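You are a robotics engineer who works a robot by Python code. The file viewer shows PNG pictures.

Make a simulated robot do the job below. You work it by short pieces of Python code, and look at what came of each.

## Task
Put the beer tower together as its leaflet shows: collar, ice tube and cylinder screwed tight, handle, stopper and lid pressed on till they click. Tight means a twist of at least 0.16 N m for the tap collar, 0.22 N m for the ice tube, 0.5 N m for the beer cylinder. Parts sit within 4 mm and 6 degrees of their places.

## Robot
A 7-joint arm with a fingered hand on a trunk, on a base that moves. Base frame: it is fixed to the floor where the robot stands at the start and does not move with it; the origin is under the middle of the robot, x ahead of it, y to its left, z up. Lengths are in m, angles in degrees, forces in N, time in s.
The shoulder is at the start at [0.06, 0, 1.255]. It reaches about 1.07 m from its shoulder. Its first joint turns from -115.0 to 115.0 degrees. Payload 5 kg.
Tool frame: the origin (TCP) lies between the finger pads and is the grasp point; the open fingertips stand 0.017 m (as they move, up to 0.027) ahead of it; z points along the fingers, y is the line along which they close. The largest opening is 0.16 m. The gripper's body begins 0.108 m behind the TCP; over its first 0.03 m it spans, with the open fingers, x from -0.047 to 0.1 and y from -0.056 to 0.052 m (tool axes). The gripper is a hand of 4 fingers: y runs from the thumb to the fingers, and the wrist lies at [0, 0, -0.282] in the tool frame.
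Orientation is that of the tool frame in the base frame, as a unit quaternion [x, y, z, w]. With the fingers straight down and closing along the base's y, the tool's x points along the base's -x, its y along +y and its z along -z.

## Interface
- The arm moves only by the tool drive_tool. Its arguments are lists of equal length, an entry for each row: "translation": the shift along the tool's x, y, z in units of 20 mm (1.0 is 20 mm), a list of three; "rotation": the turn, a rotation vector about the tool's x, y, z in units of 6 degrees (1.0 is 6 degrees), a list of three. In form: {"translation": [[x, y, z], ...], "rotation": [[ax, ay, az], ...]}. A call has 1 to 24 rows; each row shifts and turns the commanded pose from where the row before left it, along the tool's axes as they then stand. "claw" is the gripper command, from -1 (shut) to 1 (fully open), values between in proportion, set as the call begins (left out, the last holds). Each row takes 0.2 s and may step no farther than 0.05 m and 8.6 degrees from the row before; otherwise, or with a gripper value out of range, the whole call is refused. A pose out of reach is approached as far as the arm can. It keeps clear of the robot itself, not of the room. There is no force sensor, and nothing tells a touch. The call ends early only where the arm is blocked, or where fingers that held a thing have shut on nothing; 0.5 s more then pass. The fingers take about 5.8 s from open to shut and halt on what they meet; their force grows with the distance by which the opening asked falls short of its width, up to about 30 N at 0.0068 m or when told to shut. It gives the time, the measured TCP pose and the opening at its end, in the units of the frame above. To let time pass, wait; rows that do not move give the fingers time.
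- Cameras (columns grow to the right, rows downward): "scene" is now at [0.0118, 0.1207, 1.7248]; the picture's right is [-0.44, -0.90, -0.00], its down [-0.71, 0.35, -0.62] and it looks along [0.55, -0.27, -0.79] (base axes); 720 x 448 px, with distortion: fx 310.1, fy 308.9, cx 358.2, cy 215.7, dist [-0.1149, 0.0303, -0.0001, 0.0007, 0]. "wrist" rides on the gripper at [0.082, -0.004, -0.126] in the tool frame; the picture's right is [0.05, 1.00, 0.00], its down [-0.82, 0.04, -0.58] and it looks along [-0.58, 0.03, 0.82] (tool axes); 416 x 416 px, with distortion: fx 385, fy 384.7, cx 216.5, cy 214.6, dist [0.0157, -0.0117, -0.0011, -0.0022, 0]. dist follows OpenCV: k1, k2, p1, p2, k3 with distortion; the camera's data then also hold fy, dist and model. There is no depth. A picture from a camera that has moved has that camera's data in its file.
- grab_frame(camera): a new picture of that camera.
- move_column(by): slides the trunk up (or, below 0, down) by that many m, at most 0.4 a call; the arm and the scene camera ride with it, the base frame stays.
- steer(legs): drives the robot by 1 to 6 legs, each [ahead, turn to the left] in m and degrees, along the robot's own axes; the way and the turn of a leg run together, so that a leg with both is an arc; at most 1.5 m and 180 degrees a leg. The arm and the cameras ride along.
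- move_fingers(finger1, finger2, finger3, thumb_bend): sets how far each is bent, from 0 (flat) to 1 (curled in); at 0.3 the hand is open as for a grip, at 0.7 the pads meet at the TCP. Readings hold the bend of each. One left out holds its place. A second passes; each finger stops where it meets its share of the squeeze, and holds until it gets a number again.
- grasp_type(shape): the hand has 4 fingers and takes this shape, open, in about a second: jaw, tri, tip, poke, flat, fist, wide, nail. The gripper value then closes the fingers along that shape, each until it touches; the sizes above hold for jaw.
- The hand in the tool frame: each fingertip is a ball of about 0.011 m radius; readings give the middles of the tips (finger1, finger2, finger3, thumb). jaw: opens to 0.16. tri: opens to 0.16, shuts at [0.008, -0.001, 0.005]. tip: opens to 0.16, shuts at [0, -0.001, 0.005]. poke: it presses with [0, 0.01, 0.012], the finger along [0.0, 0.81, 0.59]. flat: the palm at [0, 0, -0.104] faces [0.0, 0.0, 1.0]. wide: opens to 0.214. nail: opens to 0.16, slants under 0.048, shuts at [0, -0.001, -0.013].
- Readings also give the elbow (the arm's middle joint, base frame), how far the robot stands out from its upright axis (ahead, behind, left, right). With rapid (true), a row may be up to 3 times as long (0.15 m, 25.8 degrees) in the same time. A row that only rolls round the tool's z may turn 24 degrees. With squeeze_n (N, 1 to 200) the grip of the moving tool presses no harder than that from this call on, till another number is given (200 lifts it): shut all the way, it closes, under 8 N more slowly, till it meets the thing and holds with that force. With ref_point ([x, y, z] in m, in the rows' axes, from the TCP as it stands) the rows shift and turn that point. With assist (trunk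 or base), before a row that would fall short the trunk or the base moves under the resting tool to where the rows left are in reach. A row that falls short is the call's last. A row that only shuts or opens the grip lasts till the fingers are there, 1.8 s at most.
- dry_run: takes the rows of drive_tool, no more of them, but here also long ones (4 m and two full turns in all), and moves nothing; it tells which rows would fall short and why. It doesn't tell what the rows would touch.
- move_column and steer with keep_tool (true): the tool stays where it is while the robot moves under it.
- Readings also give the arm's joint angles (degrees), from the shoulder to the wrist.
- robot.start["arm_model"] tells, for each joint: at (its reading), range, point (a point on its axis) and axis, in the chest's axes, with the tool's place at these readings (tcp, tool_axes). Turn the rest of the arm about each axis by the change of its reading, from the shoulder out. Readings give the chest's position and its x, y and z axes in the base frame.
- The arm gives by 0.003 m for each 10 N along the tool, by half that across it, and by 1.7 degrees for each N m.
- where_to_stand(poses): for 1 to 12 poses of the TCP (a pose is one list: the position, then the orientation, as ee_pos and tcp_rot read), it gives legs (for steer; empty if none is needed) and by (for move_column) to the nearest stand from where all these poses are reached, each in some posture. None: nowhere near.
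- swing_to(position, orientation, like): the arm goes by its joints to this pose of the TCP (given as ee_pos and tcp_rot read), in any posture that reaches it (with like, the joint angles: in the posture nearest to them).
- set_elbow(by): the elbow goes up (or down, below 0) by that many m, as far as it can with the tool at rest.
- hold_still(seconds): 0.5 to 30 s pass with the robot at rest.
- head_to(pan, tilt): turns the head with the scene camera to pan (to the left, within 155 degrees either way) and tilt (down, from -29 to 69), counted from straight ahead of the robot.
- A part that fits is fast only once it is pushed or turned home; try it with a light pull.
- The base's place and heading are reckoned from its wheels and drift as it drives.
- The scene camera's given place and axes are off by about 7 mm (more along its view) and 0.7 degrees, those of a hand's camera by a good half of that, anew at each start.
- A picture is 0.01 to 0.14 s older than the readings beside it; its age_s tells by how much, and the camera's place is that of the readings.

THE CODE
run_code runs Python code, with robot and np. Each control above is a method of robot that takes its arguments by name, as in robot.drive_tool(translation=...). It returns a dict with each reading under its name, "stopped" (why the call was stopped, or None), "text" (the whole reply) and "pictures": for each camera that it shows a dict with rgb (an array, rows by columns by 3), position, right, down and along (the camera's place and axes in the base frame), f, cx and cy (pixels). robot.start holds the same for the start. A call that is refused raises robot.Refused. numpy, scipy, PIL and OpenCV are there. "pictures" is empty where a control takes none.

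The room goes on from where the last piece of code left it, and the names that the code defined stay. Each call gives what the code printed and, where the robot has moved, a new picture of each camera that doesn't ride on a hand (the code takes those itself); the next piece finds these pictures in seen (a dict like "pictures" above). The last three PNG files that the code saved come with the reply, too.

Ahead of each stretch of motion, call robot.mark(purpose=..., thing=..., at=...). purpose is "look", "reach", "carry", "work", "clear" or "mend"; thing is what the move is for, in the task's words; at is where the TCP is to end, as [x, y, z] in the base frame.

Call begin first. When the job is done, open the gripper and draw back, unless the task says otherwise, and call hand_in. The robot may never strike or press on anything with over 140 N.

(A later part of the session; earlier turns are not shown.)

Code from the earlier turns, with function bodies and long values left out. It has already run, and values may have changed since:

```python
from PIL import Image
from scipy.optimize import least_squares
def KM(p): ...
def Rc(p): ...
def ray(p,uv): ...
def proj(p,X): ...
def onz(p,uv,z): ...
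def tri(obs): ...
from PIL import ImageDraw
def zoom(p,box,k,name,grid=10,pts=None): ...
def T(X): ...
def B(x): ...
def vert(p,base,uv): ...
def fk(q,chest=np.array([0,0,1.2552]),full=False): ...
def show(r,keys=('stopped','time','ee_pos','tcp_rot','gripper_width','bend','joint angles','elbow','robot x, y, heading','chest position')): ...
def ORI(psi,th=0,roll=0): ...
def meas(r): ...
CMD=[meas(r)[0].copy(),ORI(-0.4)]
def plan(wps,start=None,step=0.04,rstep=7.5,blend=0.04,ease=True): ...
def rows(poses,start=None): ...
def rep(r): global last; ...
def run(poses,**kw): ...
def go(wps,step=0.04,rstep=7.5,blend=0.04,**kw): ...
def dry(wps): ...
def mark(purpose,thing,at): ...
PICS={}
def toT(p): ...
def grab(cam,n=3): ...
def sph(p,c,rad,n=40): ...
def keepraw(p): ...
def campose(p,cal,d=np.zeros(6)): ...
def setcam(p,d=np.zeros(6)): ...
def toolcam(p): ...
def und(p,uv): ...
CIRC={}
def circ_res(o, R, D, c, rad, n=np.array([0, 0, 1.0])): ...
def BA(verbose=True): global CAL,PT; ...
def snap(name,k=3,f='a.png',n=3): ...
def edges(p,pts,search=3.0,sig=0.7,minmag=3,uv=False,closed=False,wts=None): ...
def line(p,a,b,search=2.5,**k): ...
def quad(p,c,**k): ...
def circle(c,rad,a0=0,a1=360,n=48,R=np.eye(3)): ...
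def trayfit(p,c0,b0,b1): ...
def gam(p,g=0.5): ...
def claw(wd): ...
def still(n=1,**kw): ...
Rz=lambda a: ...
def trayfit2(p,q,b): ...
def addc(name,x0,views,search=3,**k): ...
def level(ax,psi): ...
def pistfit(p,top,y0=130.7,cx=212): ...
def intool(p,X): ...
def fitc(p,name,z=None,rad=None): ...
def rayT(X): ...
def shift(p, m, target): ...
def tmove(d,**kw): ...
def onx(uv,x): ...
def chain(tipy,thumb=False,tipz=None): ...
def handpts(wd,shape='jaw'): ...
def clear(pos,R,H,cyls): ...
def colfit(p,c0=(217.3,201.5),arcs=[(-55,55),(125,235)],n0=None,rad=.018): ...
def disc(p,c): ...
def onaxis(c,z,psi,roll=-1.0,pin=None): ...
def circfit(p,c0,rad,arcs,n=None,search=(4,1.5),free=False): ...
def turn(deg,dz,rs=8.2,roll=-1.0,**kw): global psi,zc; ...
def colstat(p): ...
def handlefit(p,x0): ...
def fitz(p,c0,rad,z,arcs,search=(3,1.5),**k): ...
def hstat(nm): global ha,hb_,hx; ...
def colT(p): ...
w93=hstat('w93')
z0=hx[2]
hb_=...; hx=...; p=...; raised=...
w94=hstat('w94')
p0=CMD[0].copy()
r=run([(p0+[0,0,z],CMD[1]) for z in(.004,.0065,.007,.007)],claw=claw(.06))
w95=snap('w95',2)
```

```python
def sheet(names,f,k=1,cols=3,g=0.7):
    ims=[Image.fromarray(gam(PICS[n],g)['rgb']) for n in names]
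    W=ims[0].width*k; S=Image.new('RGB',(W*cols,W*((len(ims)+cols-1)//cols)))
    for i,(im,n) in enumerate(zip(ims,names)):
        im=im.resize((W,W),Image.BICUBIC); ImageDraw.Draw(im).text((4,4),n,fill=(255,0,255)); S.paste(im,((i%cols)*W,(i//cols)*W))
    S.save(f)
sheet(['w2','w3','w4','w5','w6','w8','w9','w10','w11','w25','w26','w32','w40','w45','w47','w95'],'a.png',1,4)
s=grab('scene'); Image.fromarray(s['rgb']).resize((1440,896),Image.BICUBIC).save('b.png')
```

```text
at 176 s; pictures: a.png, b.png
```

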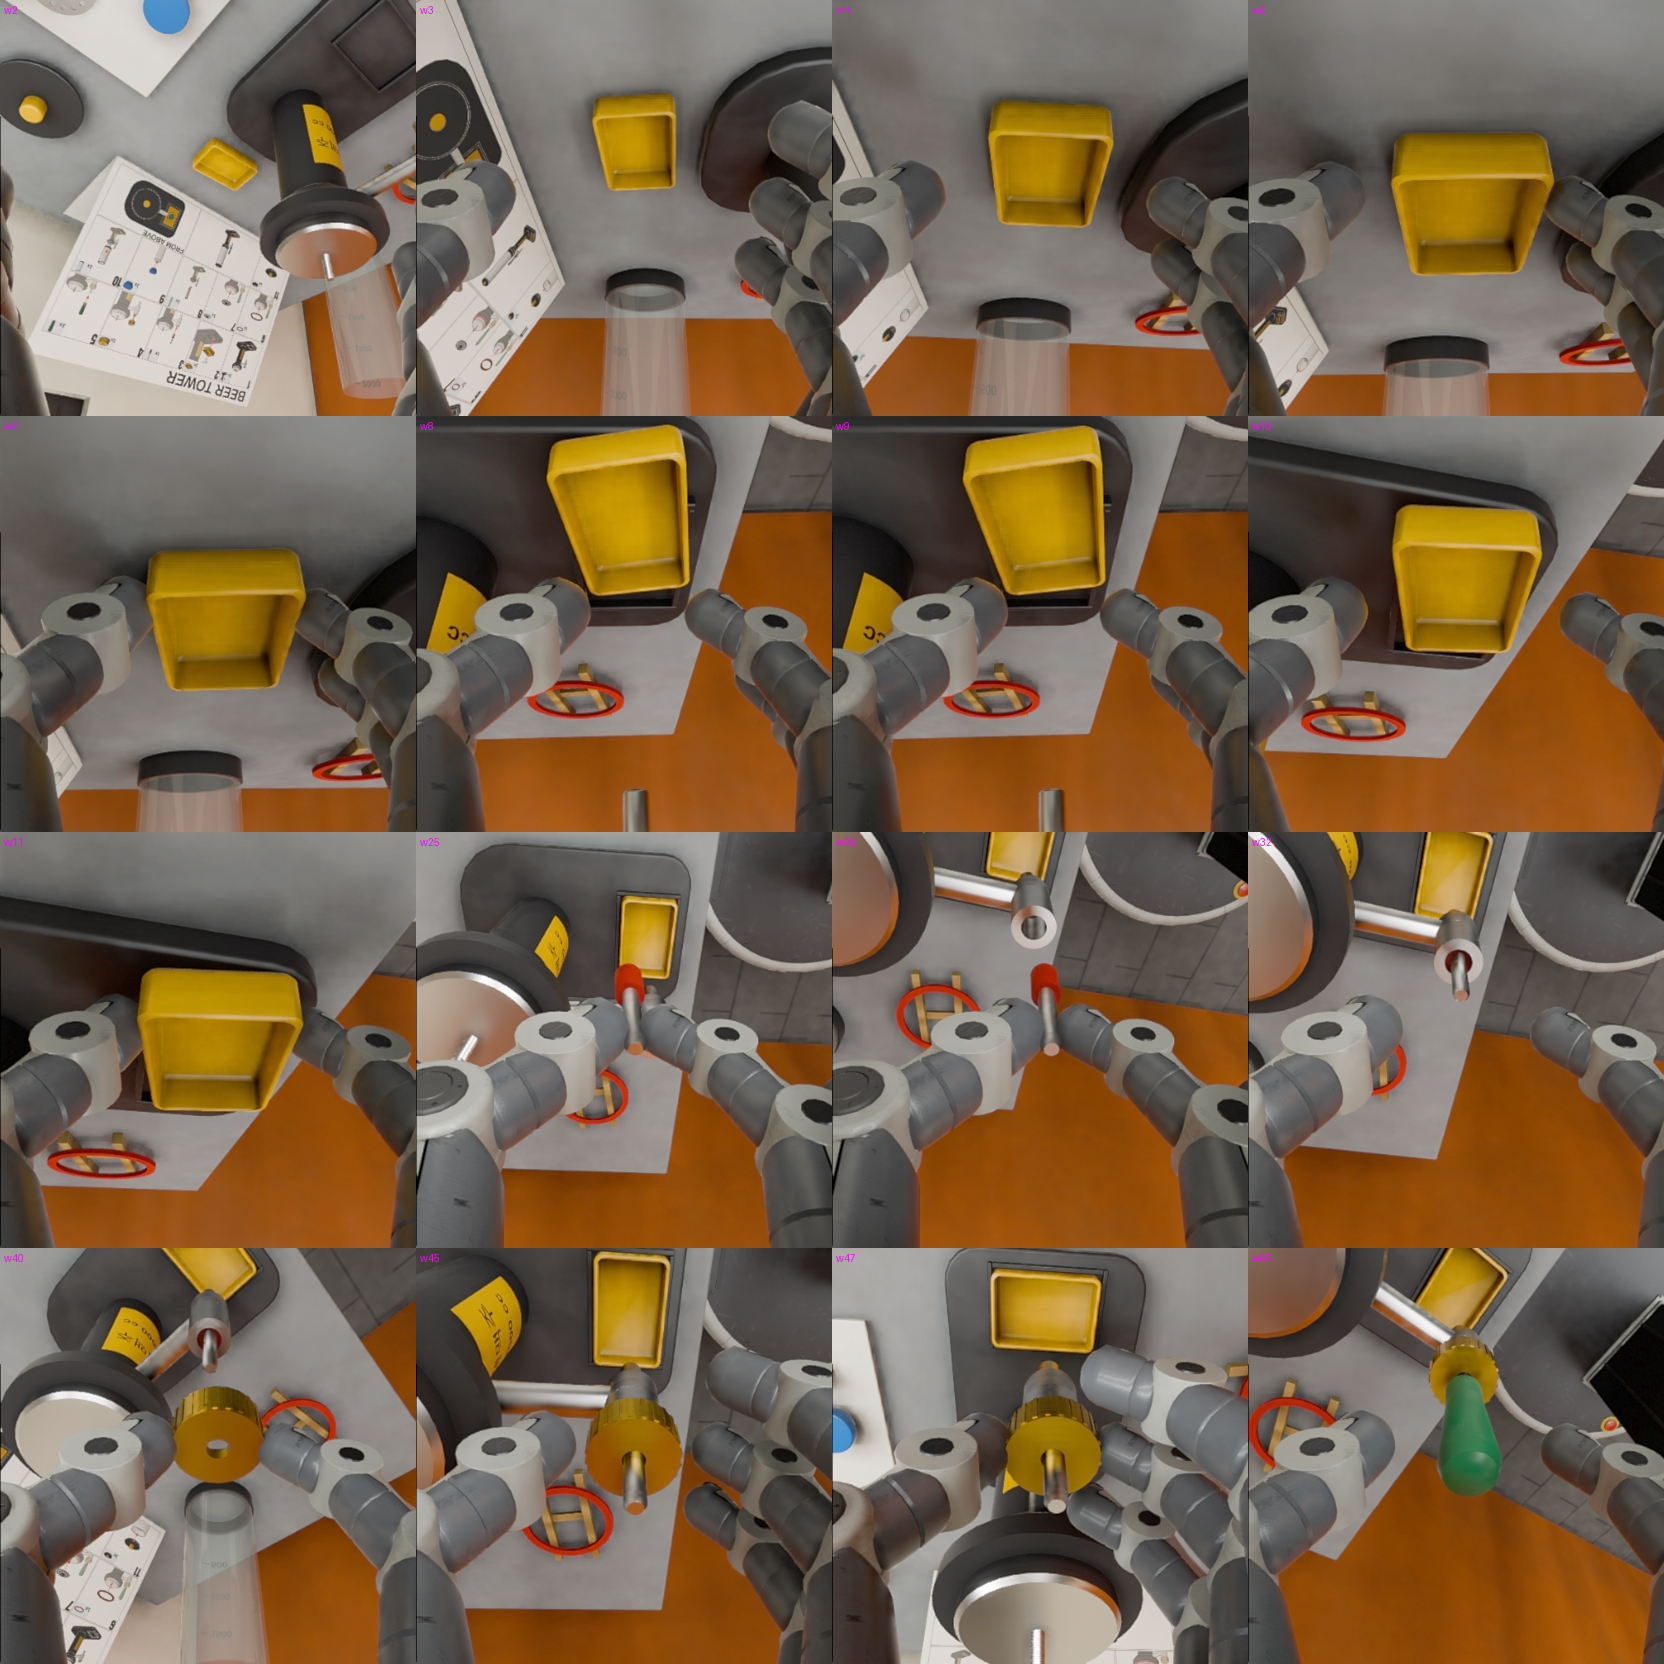

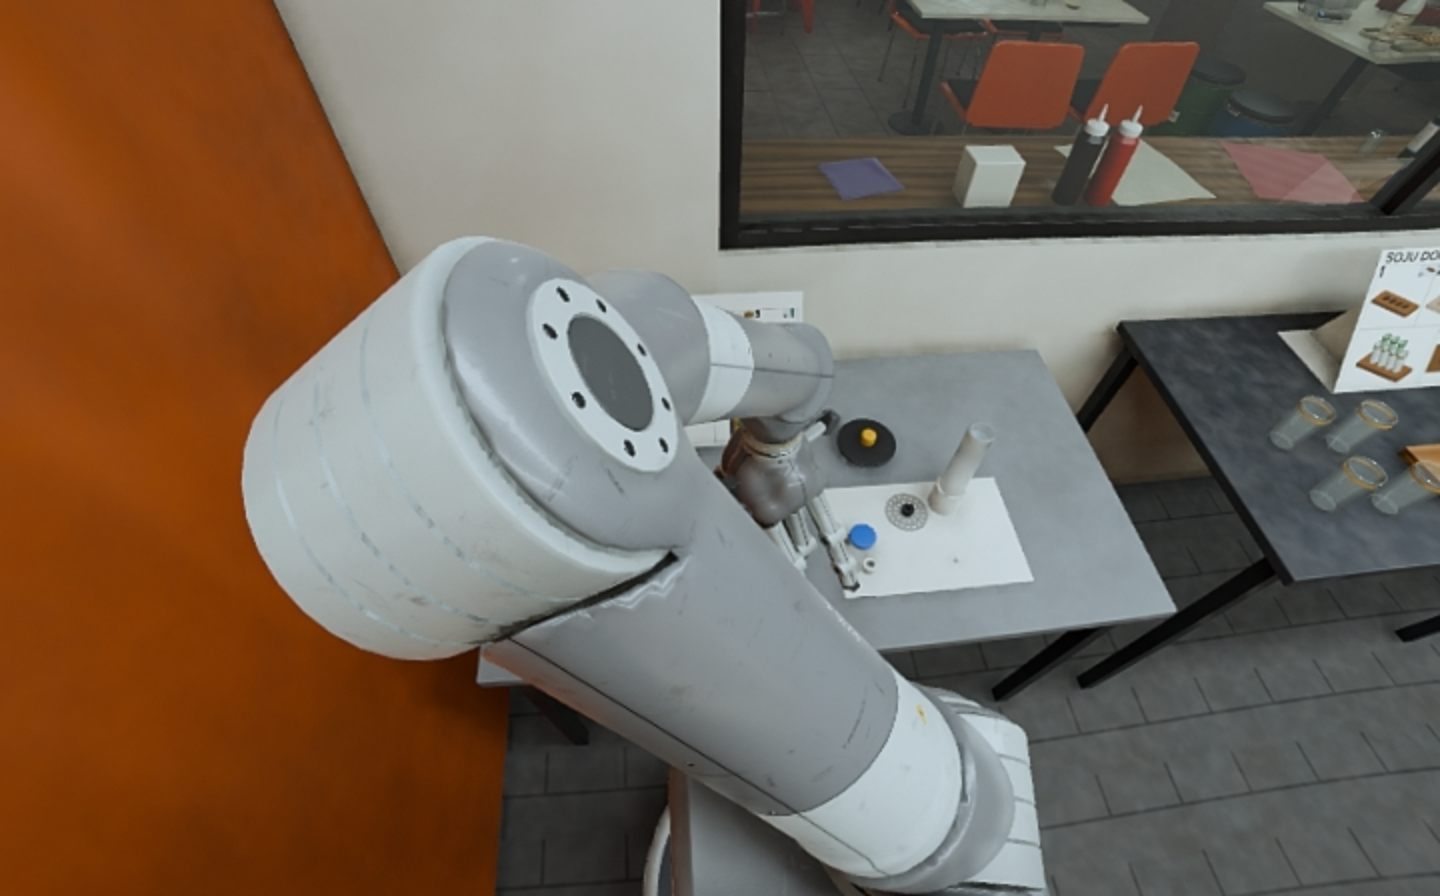

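```python
def multi(items,f,cols=2):
    ims=[]
    for p,box,k,pts in items:
        zoom(p,box,k,'_t.png',20,pts); ims.append(Image.open('_t.png').copy())
    W=max(i.width for i in ims);H=max(i.height for i in ims); S=Image.new('RGB',(W*cols,H*((len(ims)+cols-1)//cols)))
    for i,im in enumerate(ims): S.paste(im,((i%cols)*W,(i//cols)*H))
    import os; os.remove('_t.png'); S.save(f)
def around(p,X,h,hy=None):
    u,v=proj(p,X)[0]; hy=hy or h; return (int(u-h),int(v-hy),int(u-h)+2*h,int(v-hy)+2*hy)
rc=np.array([.56,.34,.747])
multi([(PICS[n],around(PICS[n],rc,70,50),6,circle(rc,.0575,n=24)) for n in['w8','w11','w26','w45','w95','w6']],'a.png',2)
hc=np.array([.634,.084,.955])
multi([(gam(PICS[n],.6),around(PICS[n],hc,h),k,np.vstack([circle(hc,.048,n=24),circle(hc-[0,0,.015],.06,n=24)])) for n,h,k in[('w2',80,5),('w25',133,3),('w40',100,4),('w47',133,3)]],'b.png',2)
Image.fromarray(PICS['w2']['rgb']).crop((20,150,310,410)).resize((1450,1300),Image.LANCZOS).rotate(200,Image.BICUBIC).save('c.png')
print({k:v['x0'] for k,v in CIRC.items()})
```

```text
{'phold': array([ 0.5833, -0.1242,  0.7499,  0.0075]), 'stop': array([ 0.637 , -0.1229,  0.7516,  0.0239]), 'tapI': array([0.5134, 0.0857, 0.9555, 0.0073]), 'tapO': array([0.5133, 0.0858, 0.9554, 0.013 ]), 'col': array([ 0.6319, -0.3248,  0.746 ,  0.0179]), 'colH': array([ 0.6318, -0.3249,  0.7463,  0.0043]), 'hcap': array([ 0.5818, -0.2839,  0.7983,  0.0099]), 'hbase': array([ 0.5818, -0.2839,  0.7293,  0.0088])}
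at 176 s; pictures: a.png, b.png, c.png
```

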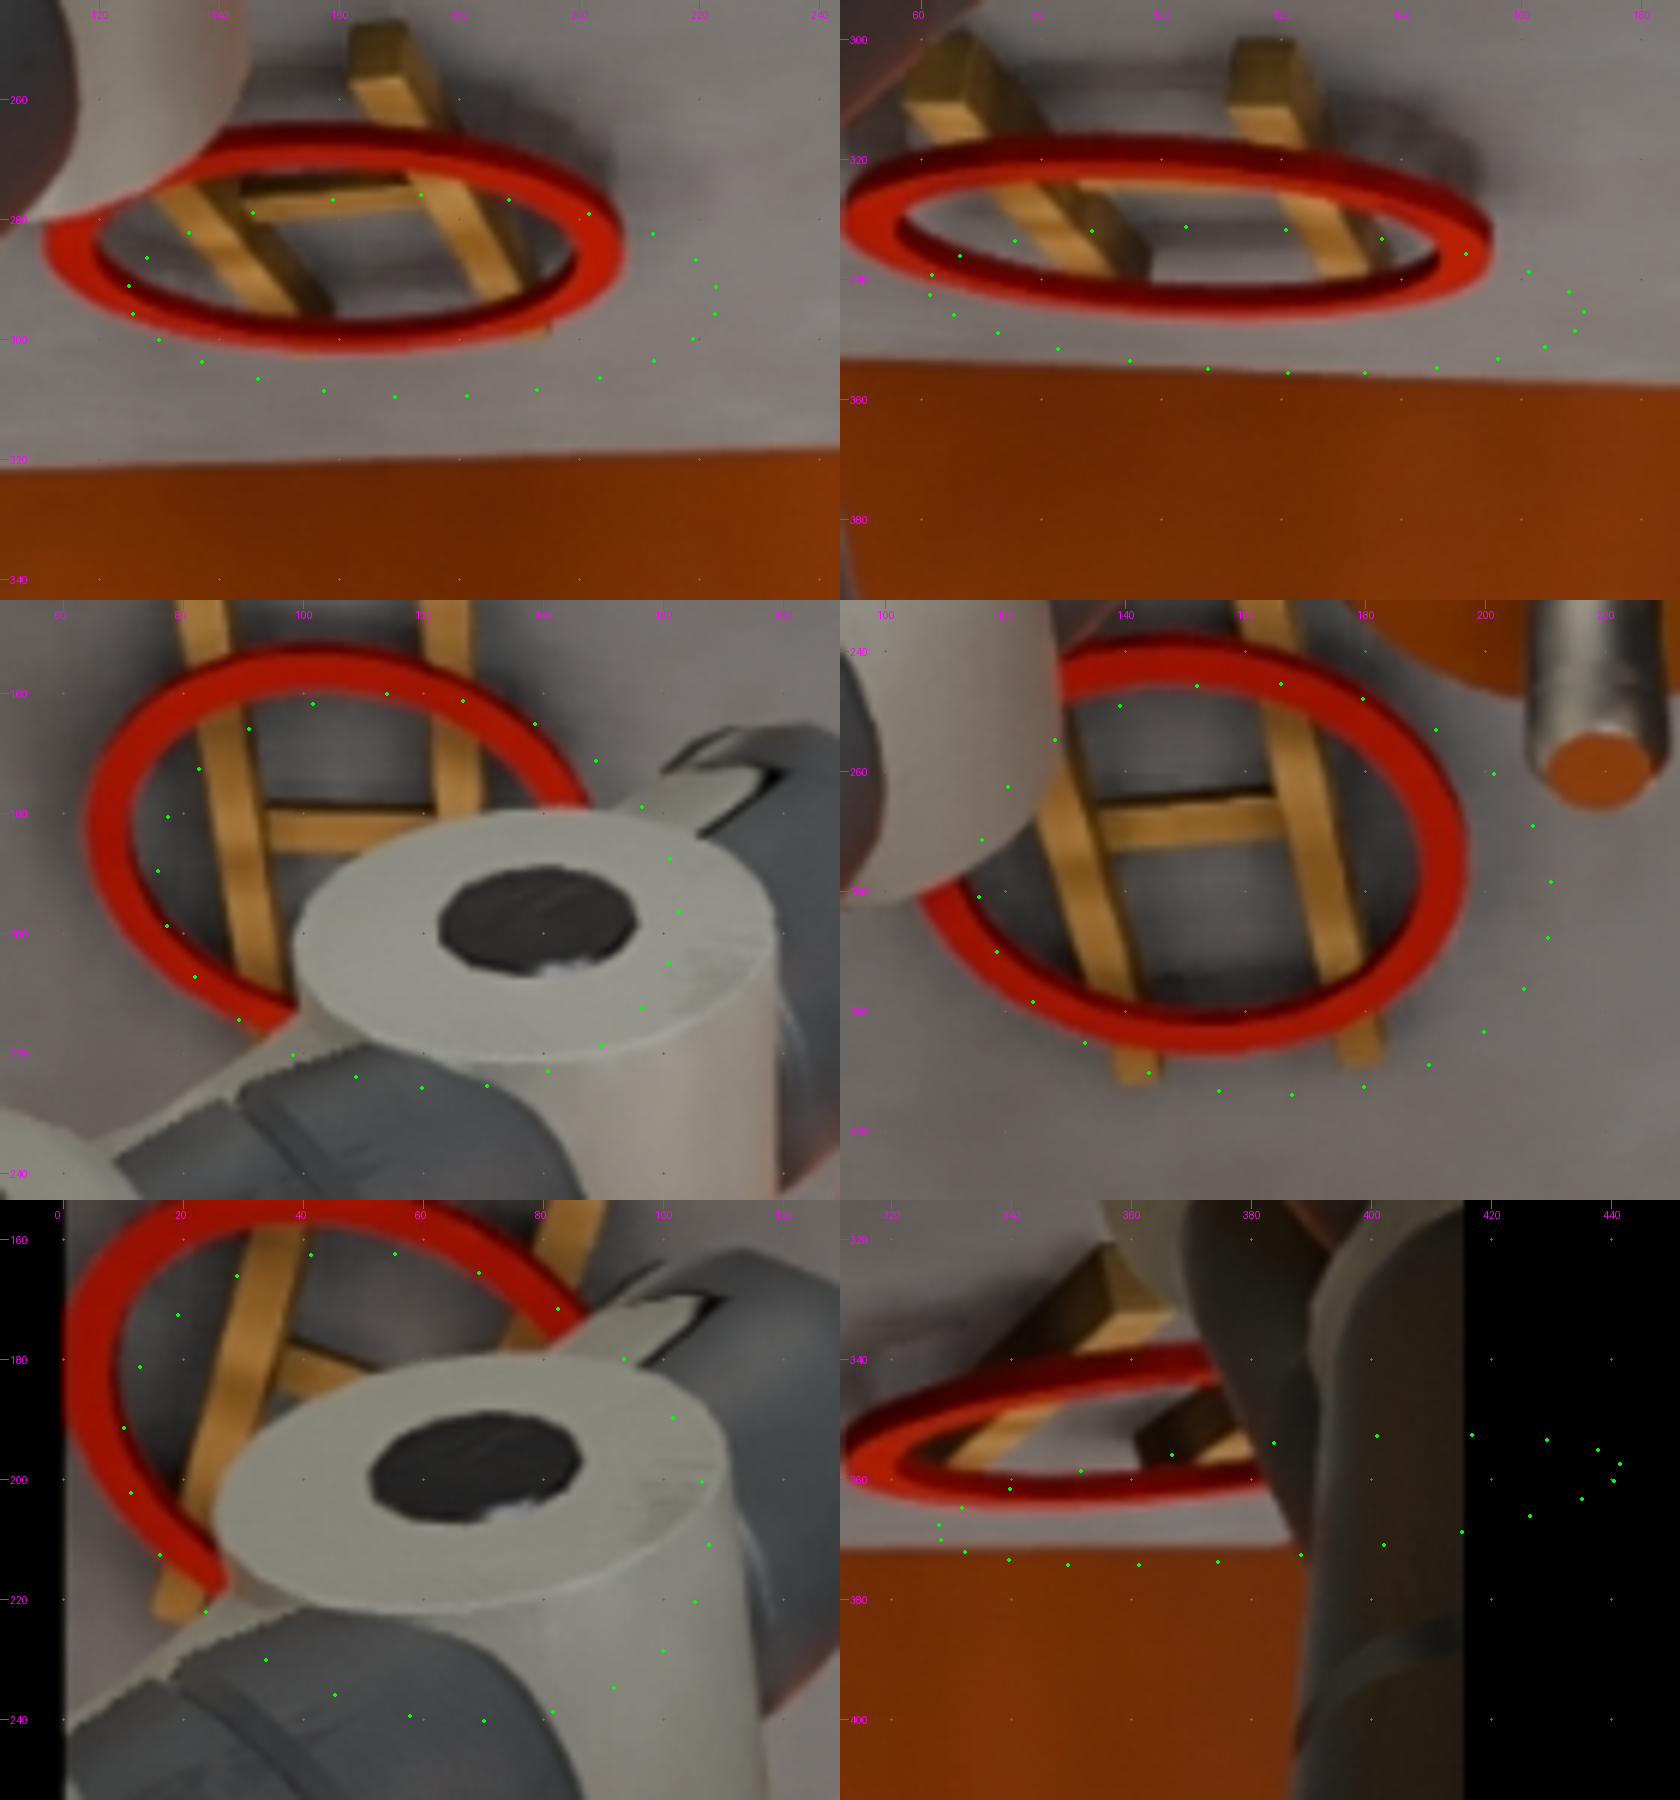

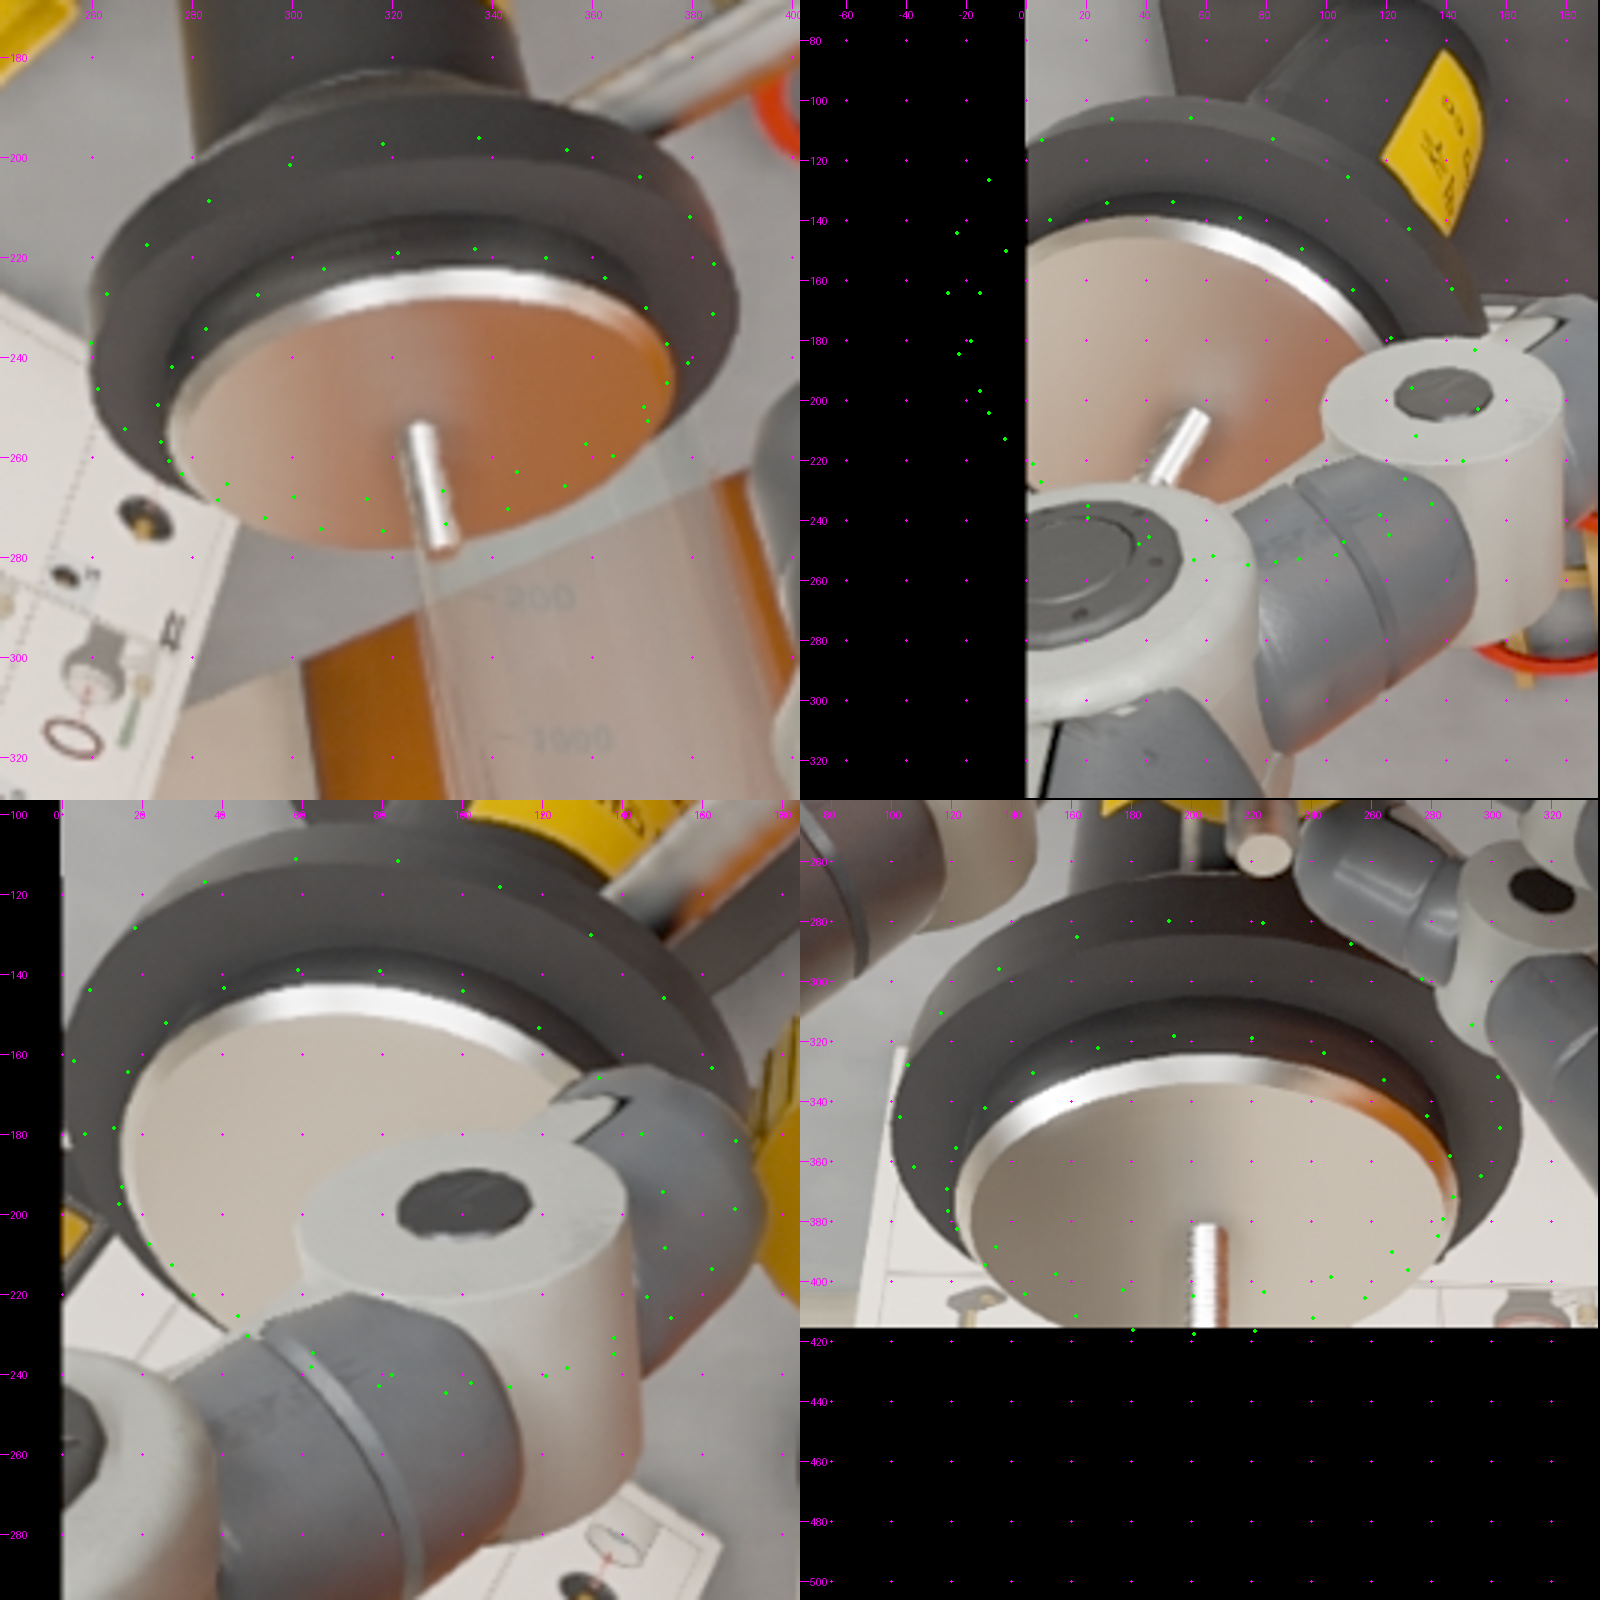

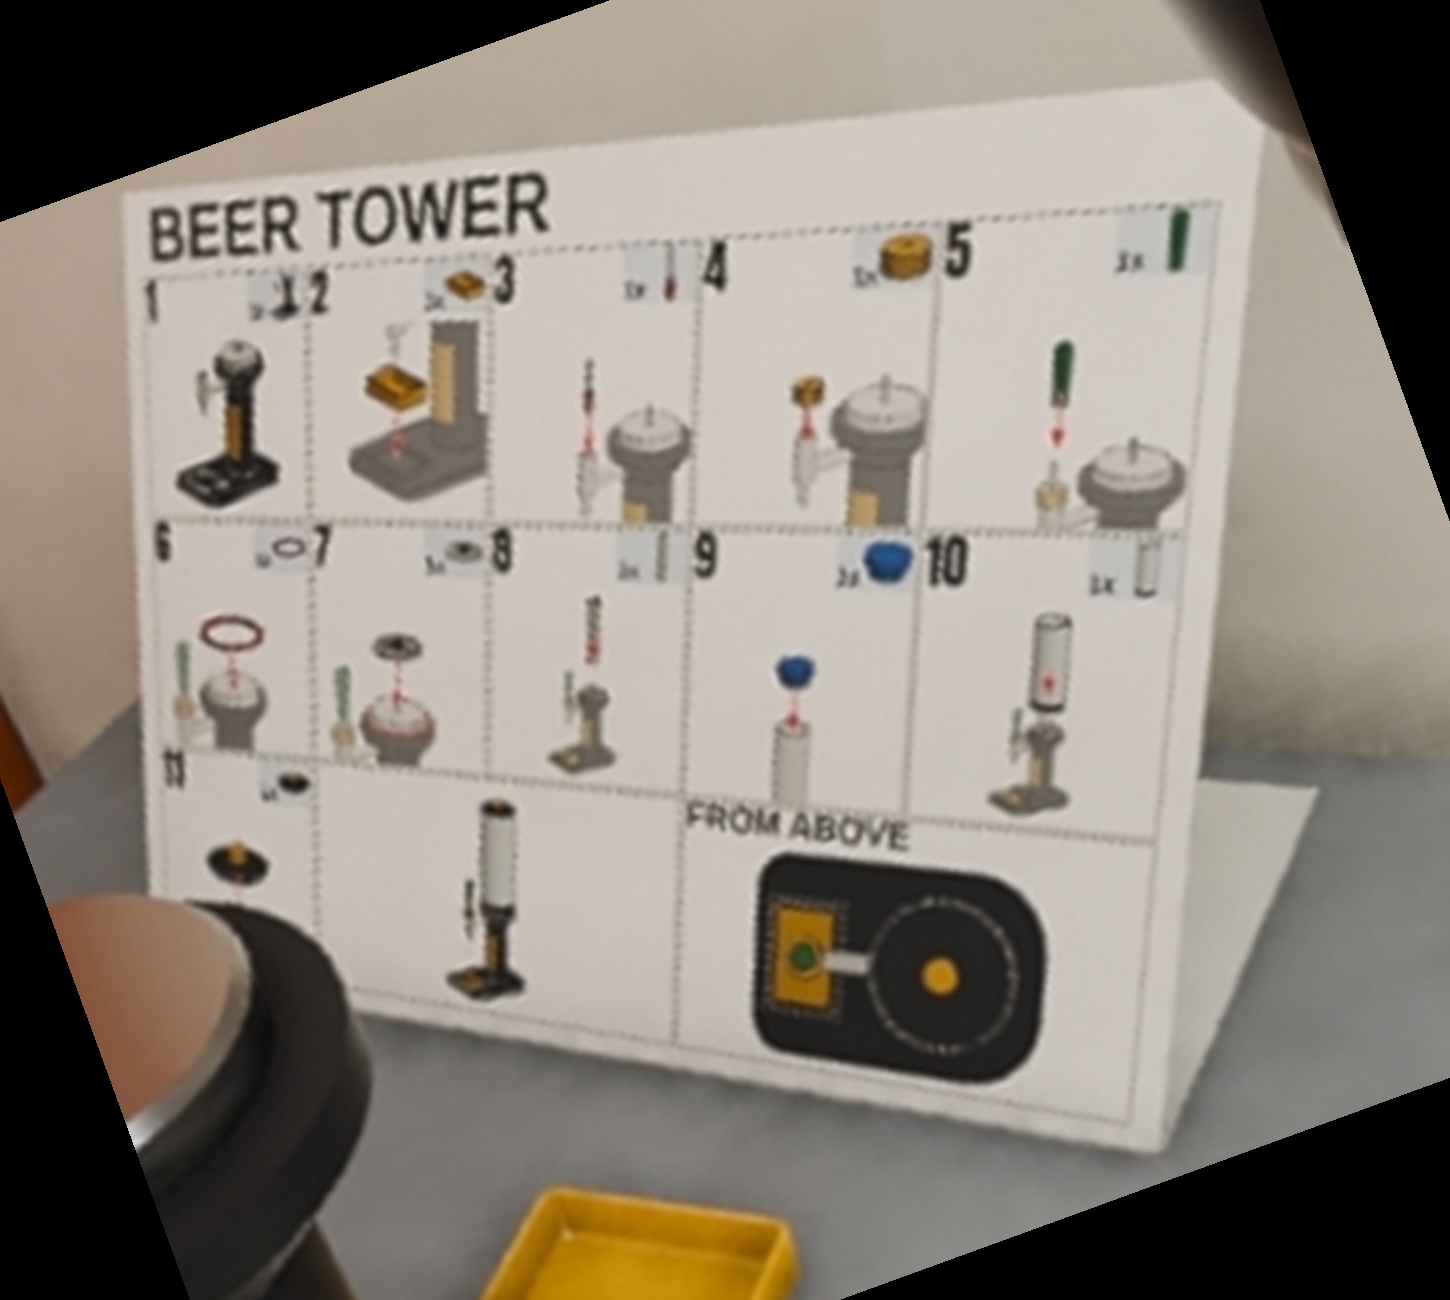

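```python
print(tri([(PICS['w8'],(159,284.5)),(PICS['w11'],(101,333.5)),(PICS['w45'],(150,273.5)),(PICS['w26'],(107,186))]))
print(tri([(PICS['w2'],(326,254)),(PICS['w25'],(57,206)),(PICS['w47'],(206,383))]))
def mfit(x0,views,search=(4,2,1.5),fix=None,**k):
    """views {name:[(a0,a1)]}; x=[u,v,z,r]; fix: dict idx->True"""
    x=np.array(x0,float); w=np.zeros(4)
    if fix: w[list(fix)]=1e6
    xx=x.copy()
    for sr in search:
        E={}
        for v,arcs in views.items():
            p=PICS[v]; e=np.vstack([edges(p,circle(x,x[3],a,b,max(4,int(abs(b-a)/5))),sr,**k) for a,b in arcs])
            if len(e): E[v]=und(p,e)
        f=lambda y:np.concatenate([circ_res(PICS[v]['position'],Rc(PICS[v]),D,y[:3],y[3]) for v,D in E.items()]+[(y-xx)*w])
        so=least_squares(f,x,x_scale=1e-3,loss='cauchy',f_scale=.6); x=so.x
    print('mfit',x,{v:(len(D),float(np.median(np.abs(circ_res(PICS[v]['position'],Rc(PICS[v]),D,x[:3],x[3]))).round(2))) for v,D in E.items()})
    return x
rc=tri([(PICS['w8'],(159,284.5)),(PICS['w11'],(101,333.5)),(PICS['w45'],(150,273.5)),(PICS['w26'],(107,186))])[0]+[0,.004,0]
ro_=mfit(np.r_[rc,.058],{'w8':[(0,180)],'w11':[(0,180)],'w10':[(0,180)],'w45':[(20,180)],'w26':[(-30,50)],'w95':[(-30,30)]})
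ri_=mfit(np.r_[ro_[:3],.048],{'w8':[(180,290)],'w11':[(180,360)],'w10':[(180,360)],'w45':[(170,290)],'w26':[(190,350)],'w95':[(230,340)]},(2,1.5))
hc=tri([(PICS['w2'],(326,254)),(PICS['w25'],(57,206)),(PICS['w47'],(206,383))])[0]
ht=mfit(np.r_[hc,.046],{'w2':[(-20,130),(170,250)],'w25':[(230,300)],'w40':[(210,380)],'w47':[(60,300)],'w26':[(170,230)],'w32':[(170,230)]},(2.5,1.5,1.5))
multi([(PICS[n],around(PICS[n],ro_[:3],70,50),6,np.vstack([circle(ro_,ro_[3],n=24),circle(ri_,ri_[3],n=24),circle(ro_-[0,0,.005,0],ro_[3],180,360,n=12)])) for n in['w8','w11','w26','w45']],'a.png',2)
multi([(gam(PICS[n],.6),around(PICS[n],hc,h),k,np.vstack([circle(ht,ht[3],n=24),circle(ht-[0,0,.018,0],ht[3],n=24),circle(ht-[0,0,.018,0],.062,n=24)])) for n,h,k in[('w2',80,5),('w25',133,3),('w40',100,4),('w47',133,3)]],'b.png',2)
```

```text
(array([0.5784, 0.3359, 0.7361]), [0.0006, 0.0005, 0.0009, 0.0006])
(array([0.6327, 0.085 , 0.9609]), [0.0003, 0.0005, 0.0006])
mfit [0.5774 0.3394 0.7367 0.0571] {'w8': (36, 0.18), 'w11': (36, 0.17), 'w10': (36, 0.18), 'w45': (32, 0.11), 'w26': (16, 0.08), 'w95': (5, 0.16)}
mfit [0.5773 0.3387 0.7376 0.0476] {'w8': (22, 0.3), 'w11': (36, 0.17), 'w10': (36, 0.45), 'w45': (24, 0.08), 'w26': (30, 0.14), 'w95': (21, 0.24)}
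mfit [0.6331 0.085  0.9589 0.0469] {'w2': (46, 0.27), 'w25': (14, 0.39), 'w40': (33, 0.3), 'w47': (48, 0.2), 'w26': (10, 0.25), 'w32': (12, 0.31)}
at 176 s; pictures: a.png, b.png
```

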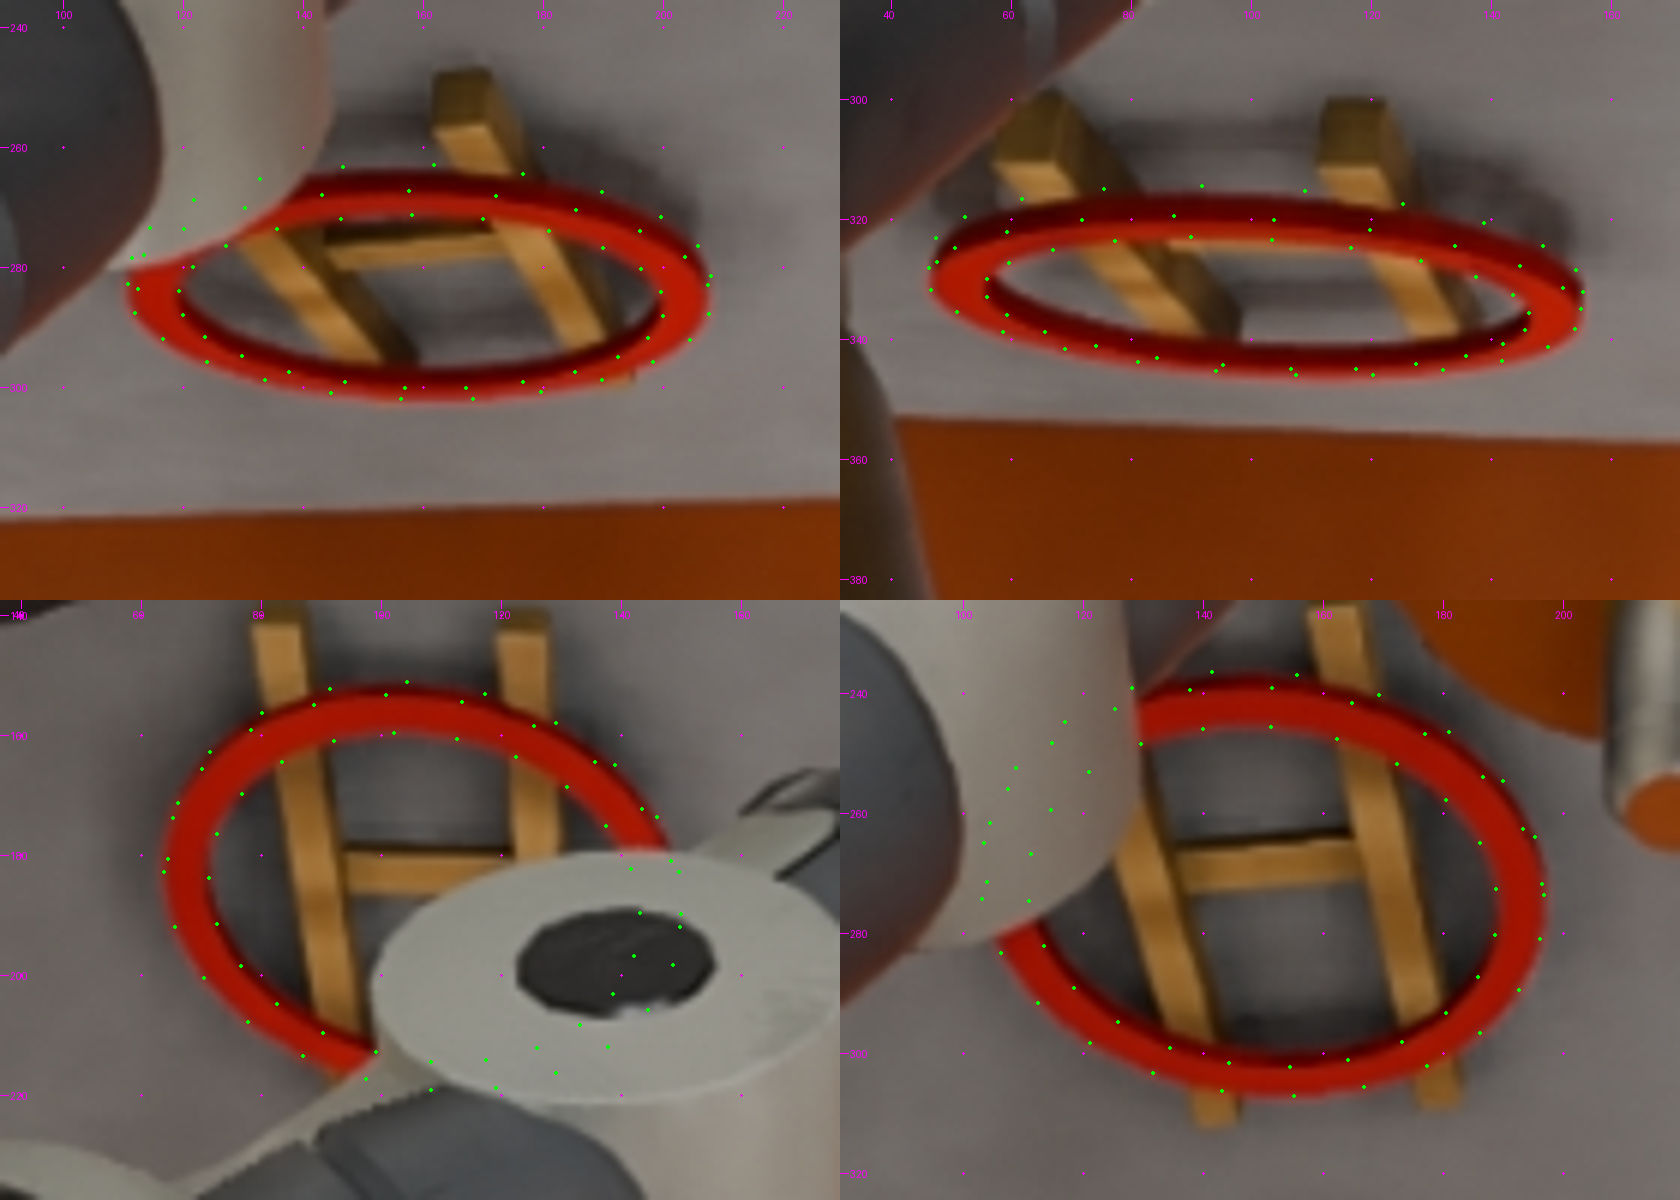

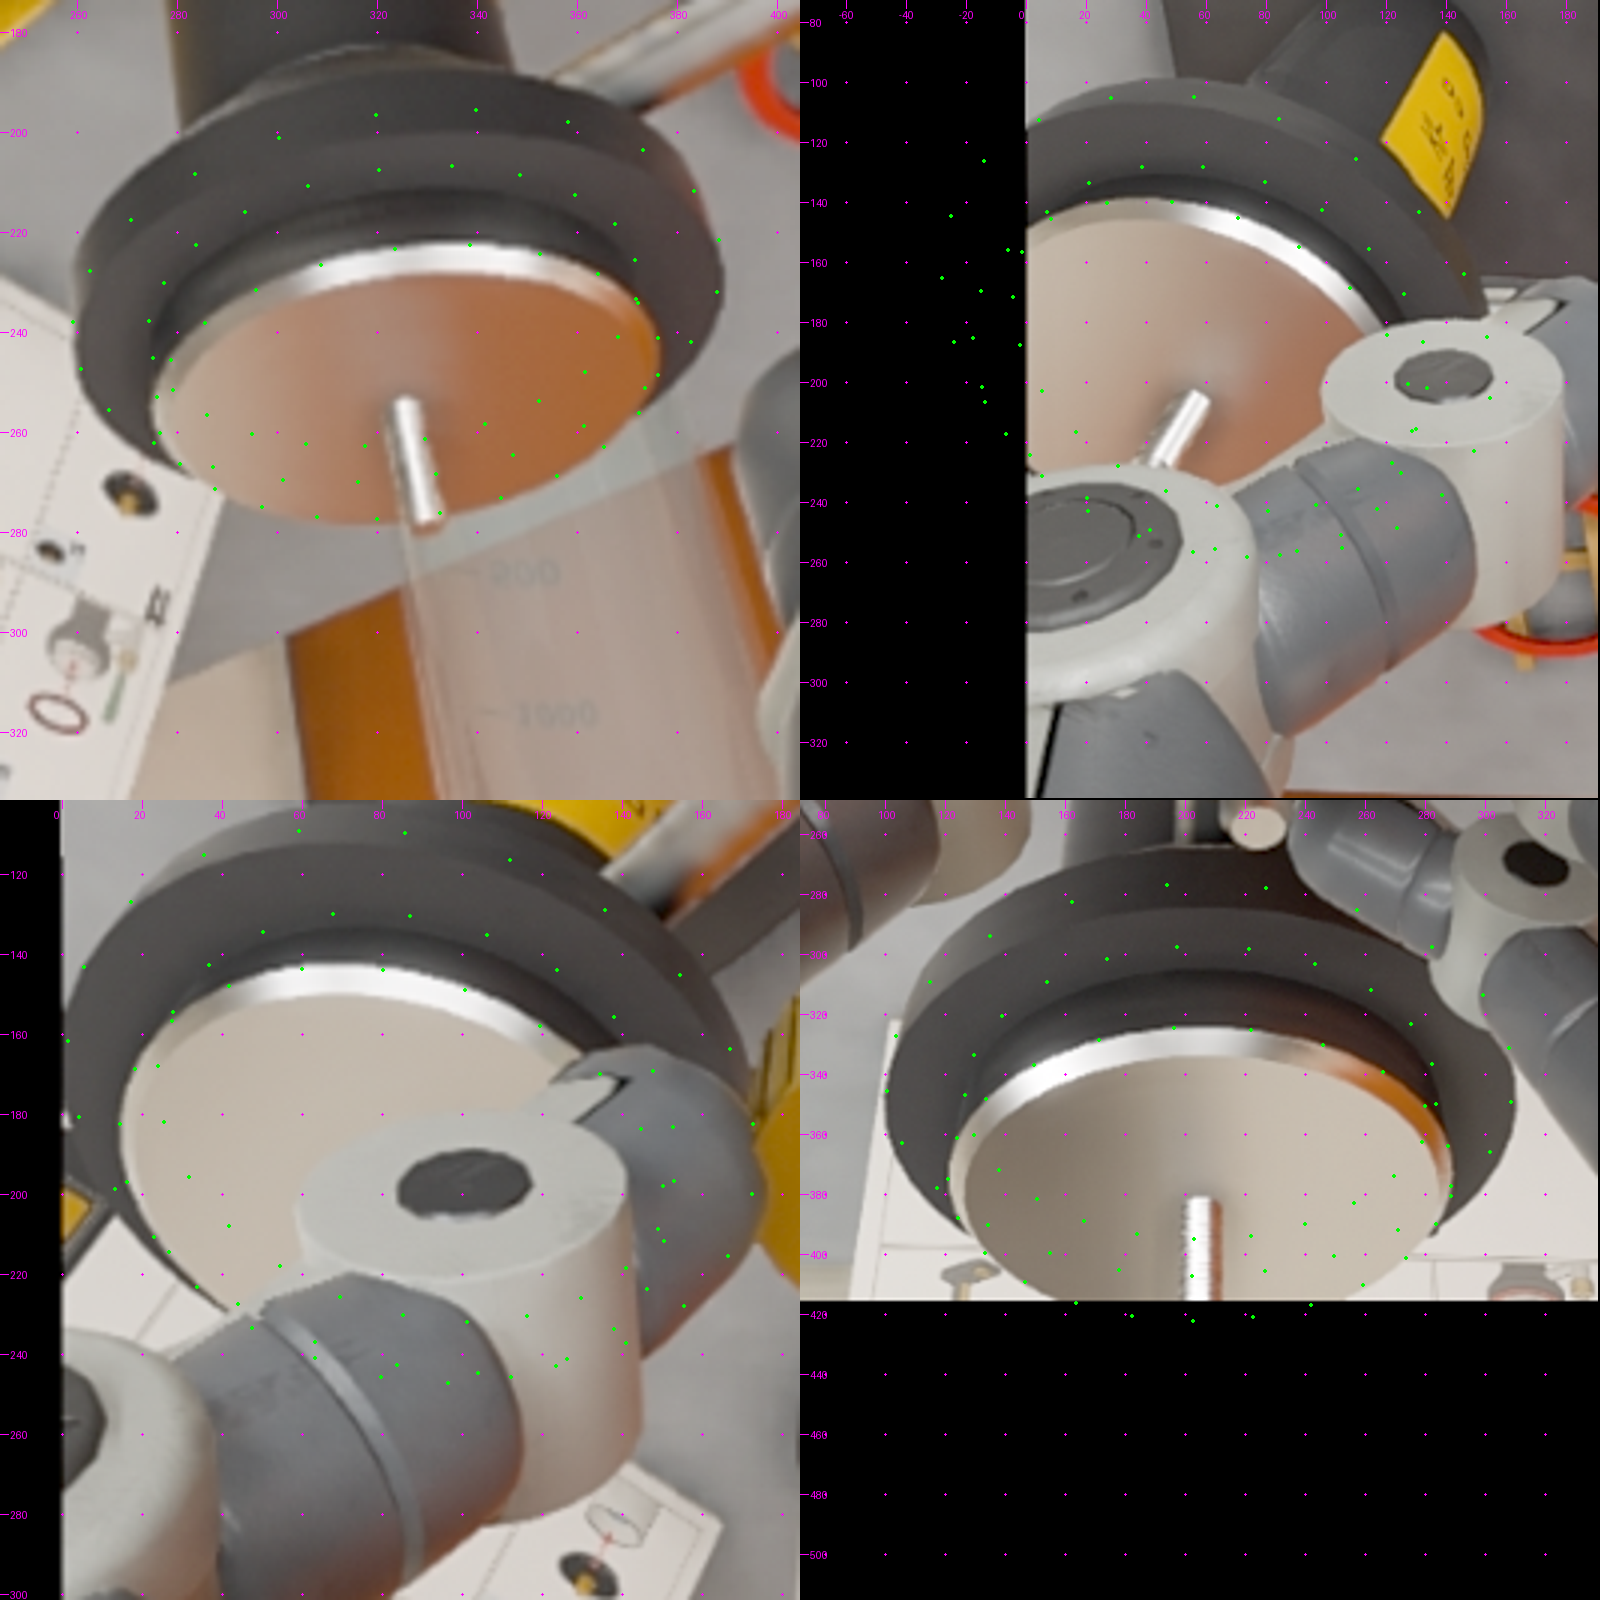

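```python
hb=mfit([.633,.085,.958,.047],{'w2':[(170,320)],'w25':[(200,300)],'w40':[(200,300)],'w47':[(110,250)],'w26':[(170,230)],'w32':[(170,230)]},(2,1.5,1.5))
ht=mfit([.633,.085,.963,.0445],{'w2':[(0,130),(170,250)],'w25':[(200,260)],'w40':[(200,260)],'w47':[(130,250)],'w26':[(170,230)],'w32':[(170,230)]},(2.5,1.5,1.5))
for n in['w2','w25','w40','w47','w26','w32']: PICS['g'+n]=gam(PICS[n],.5)
hf=mfit([.633,.085,.946,.0615],{'gw2':[(100,170),(320,370)],'gw40':[(200,300)],'gw47':[(60,300)],'gw26':[(130,200)],'gw32':[(130,200)]},(2.5,1.5,1.5),minmag=1)
hi=mfit([hf[0],hf[1],hf[2],.047],{'gw2':[(190,300)],'gw40':[(200,300)],'gw47':[(120,240)],'gw25':[(200,290)]},(2.5,1.5,1.5),minmag=1,fix=[0,1,2])
multi([(gam(PICS[n],.6),around(PICS[n],hc,h),k,np.vstack([circle(c,c[3],n=24) for c in(ht,hb,hf,hi)])) for n,h,k in[('w2',80,5),('w25',133,3),('w40',100,4),('w47',133,3)]],'b.png',2)
a,_=tri([(PICS['w8'],(166.5,256)),(PICS['w11'],(116,311)),(PICS['w45'],(161.5,225.3)),(PICS['w26'],(123.7,142.3))]); print('rail top end',a,_)
print(vert(PICS['w8'],a,(166.5,247)),vert(PICS['w11'],a,(117.3,300)))
b,_=tri([(PICS['w11'],(62.3,310)),(PICS['w26'],(82.5,141.3))]); print(b,_)
print(onz(PICS['w45'],(179.5,308.7),a[2]),onz(PICS['w45'],(142.5,312),a[2]))
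print('stud top',vert(PICS['w2'],ht,(330,278)))
print(PT)
```

```text
mfit [0.6333 0.0849 0.9588 0.047 ] {'w2': (30, 0.09), 'w25': (19, 0.16), 'w40': (20, 0.35), 'w47': (28, 0.2), 'w26': (10, 0.22), 'w32': (12, 0.32)}
mfit [0.6332 0.085  0.962  0.0438] {'w2': (42, 0.19), 'w25': (10, 0.12), 'w40': (12, 0.12), 'w47': (24, 0.28), 'w26': (9, 0.1), 'w32': (11, 0.37)}
mfit [0.6331 0.085  0.9458 0.0616] {'gw2': (24, 0.2), 'gw40': (16, 0.26), 'gw47': (45, 0.25), 'gw26': (14, 0.22), 'gw32': (14, 0.41)}
mfit [0.6331 0.085  0.9458 0.0469] {'gw2': (22, 0.25), 'gw40': (20, 0.25), 'gw47': (24, 0.46), 'gw25': (18, 0.26)}
rail top end [0.5624 0.2651 0.7321] [0.0003, 0.0002, 0.0005, 0.0004]
[0.5629 0.265  0.7214] [0.5625 0.265  0.7216]
[0.6119 0.2731 0.7318] [0.0004, 0.0004]
[0.542  0.4036 0.7321] [0.5915 0.4115 0.7321]
stud top [0.633  0.0851 0.9866]
{'tNR': array([0.7445, 0.0332, 0.7431]), 'tFR': array([0.8023, 0.0385, 0.7424]), 'tFL': array([0.7958, 0.1217, 0.7443]), 'tNL': array([0.7385, 0.1178, 0.744 ]), 'lknob': array([0.8922, 0.02  , 0.7674]), 'lcross': array([0.875 , 0.1146, 0.7368]), 'l11': array([0.9   , 0.3163, 0.7705]), 'matFL': array([ 0.751 , -0.0764,  0.731 ]), 'leafBR': array([ 0.8716, -0.0528,  0.7256]), 'lidknob': array([ 0.8495, -0.1804,  0.7606]), 'leafBL': array([0.8776, 0.3726, 0.7252]), 'recNR': array([0.479 , 0.0384, 0.7432]), 'recN2': array([0.4806, 0.0418, 0.7439]), 'spout': array([0.5138, 0.0841, 0.8758]), 'tabNL': array([0.441 , 0.5362, 0.7188]), 'label': array([0.6091, 0.058 , 0.7705]), 'label2': array([0.6091, 0.0583, 0.8702]), 'recFL': array([0.5468, 0.132 , 0.7421]), 'recFR': array([0.5472, 0.0385, 0.7429]), 'ptop': array([ 0.5834, -0.1241,  0.7952]), 'matNL': array([ 0.5341, -0.0746,  0.7282]), 'matNR': array([ 0.531 , -0.4134,  0.7264]), 'colhole': array([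 0.6315, -0.3247,  0.746 ]), 'tabNR': array([ 0.4474, -0.6597,  0.7189]), 'htop': array([ 0.5822, -0.2841,  0.7971]), 'strhole': array([ 0.6886, -0.2214,  0.7427]), 'stem': array([0.5135, 0.0864, 0.991 ])}
at 176 s; pictures: b.png
```

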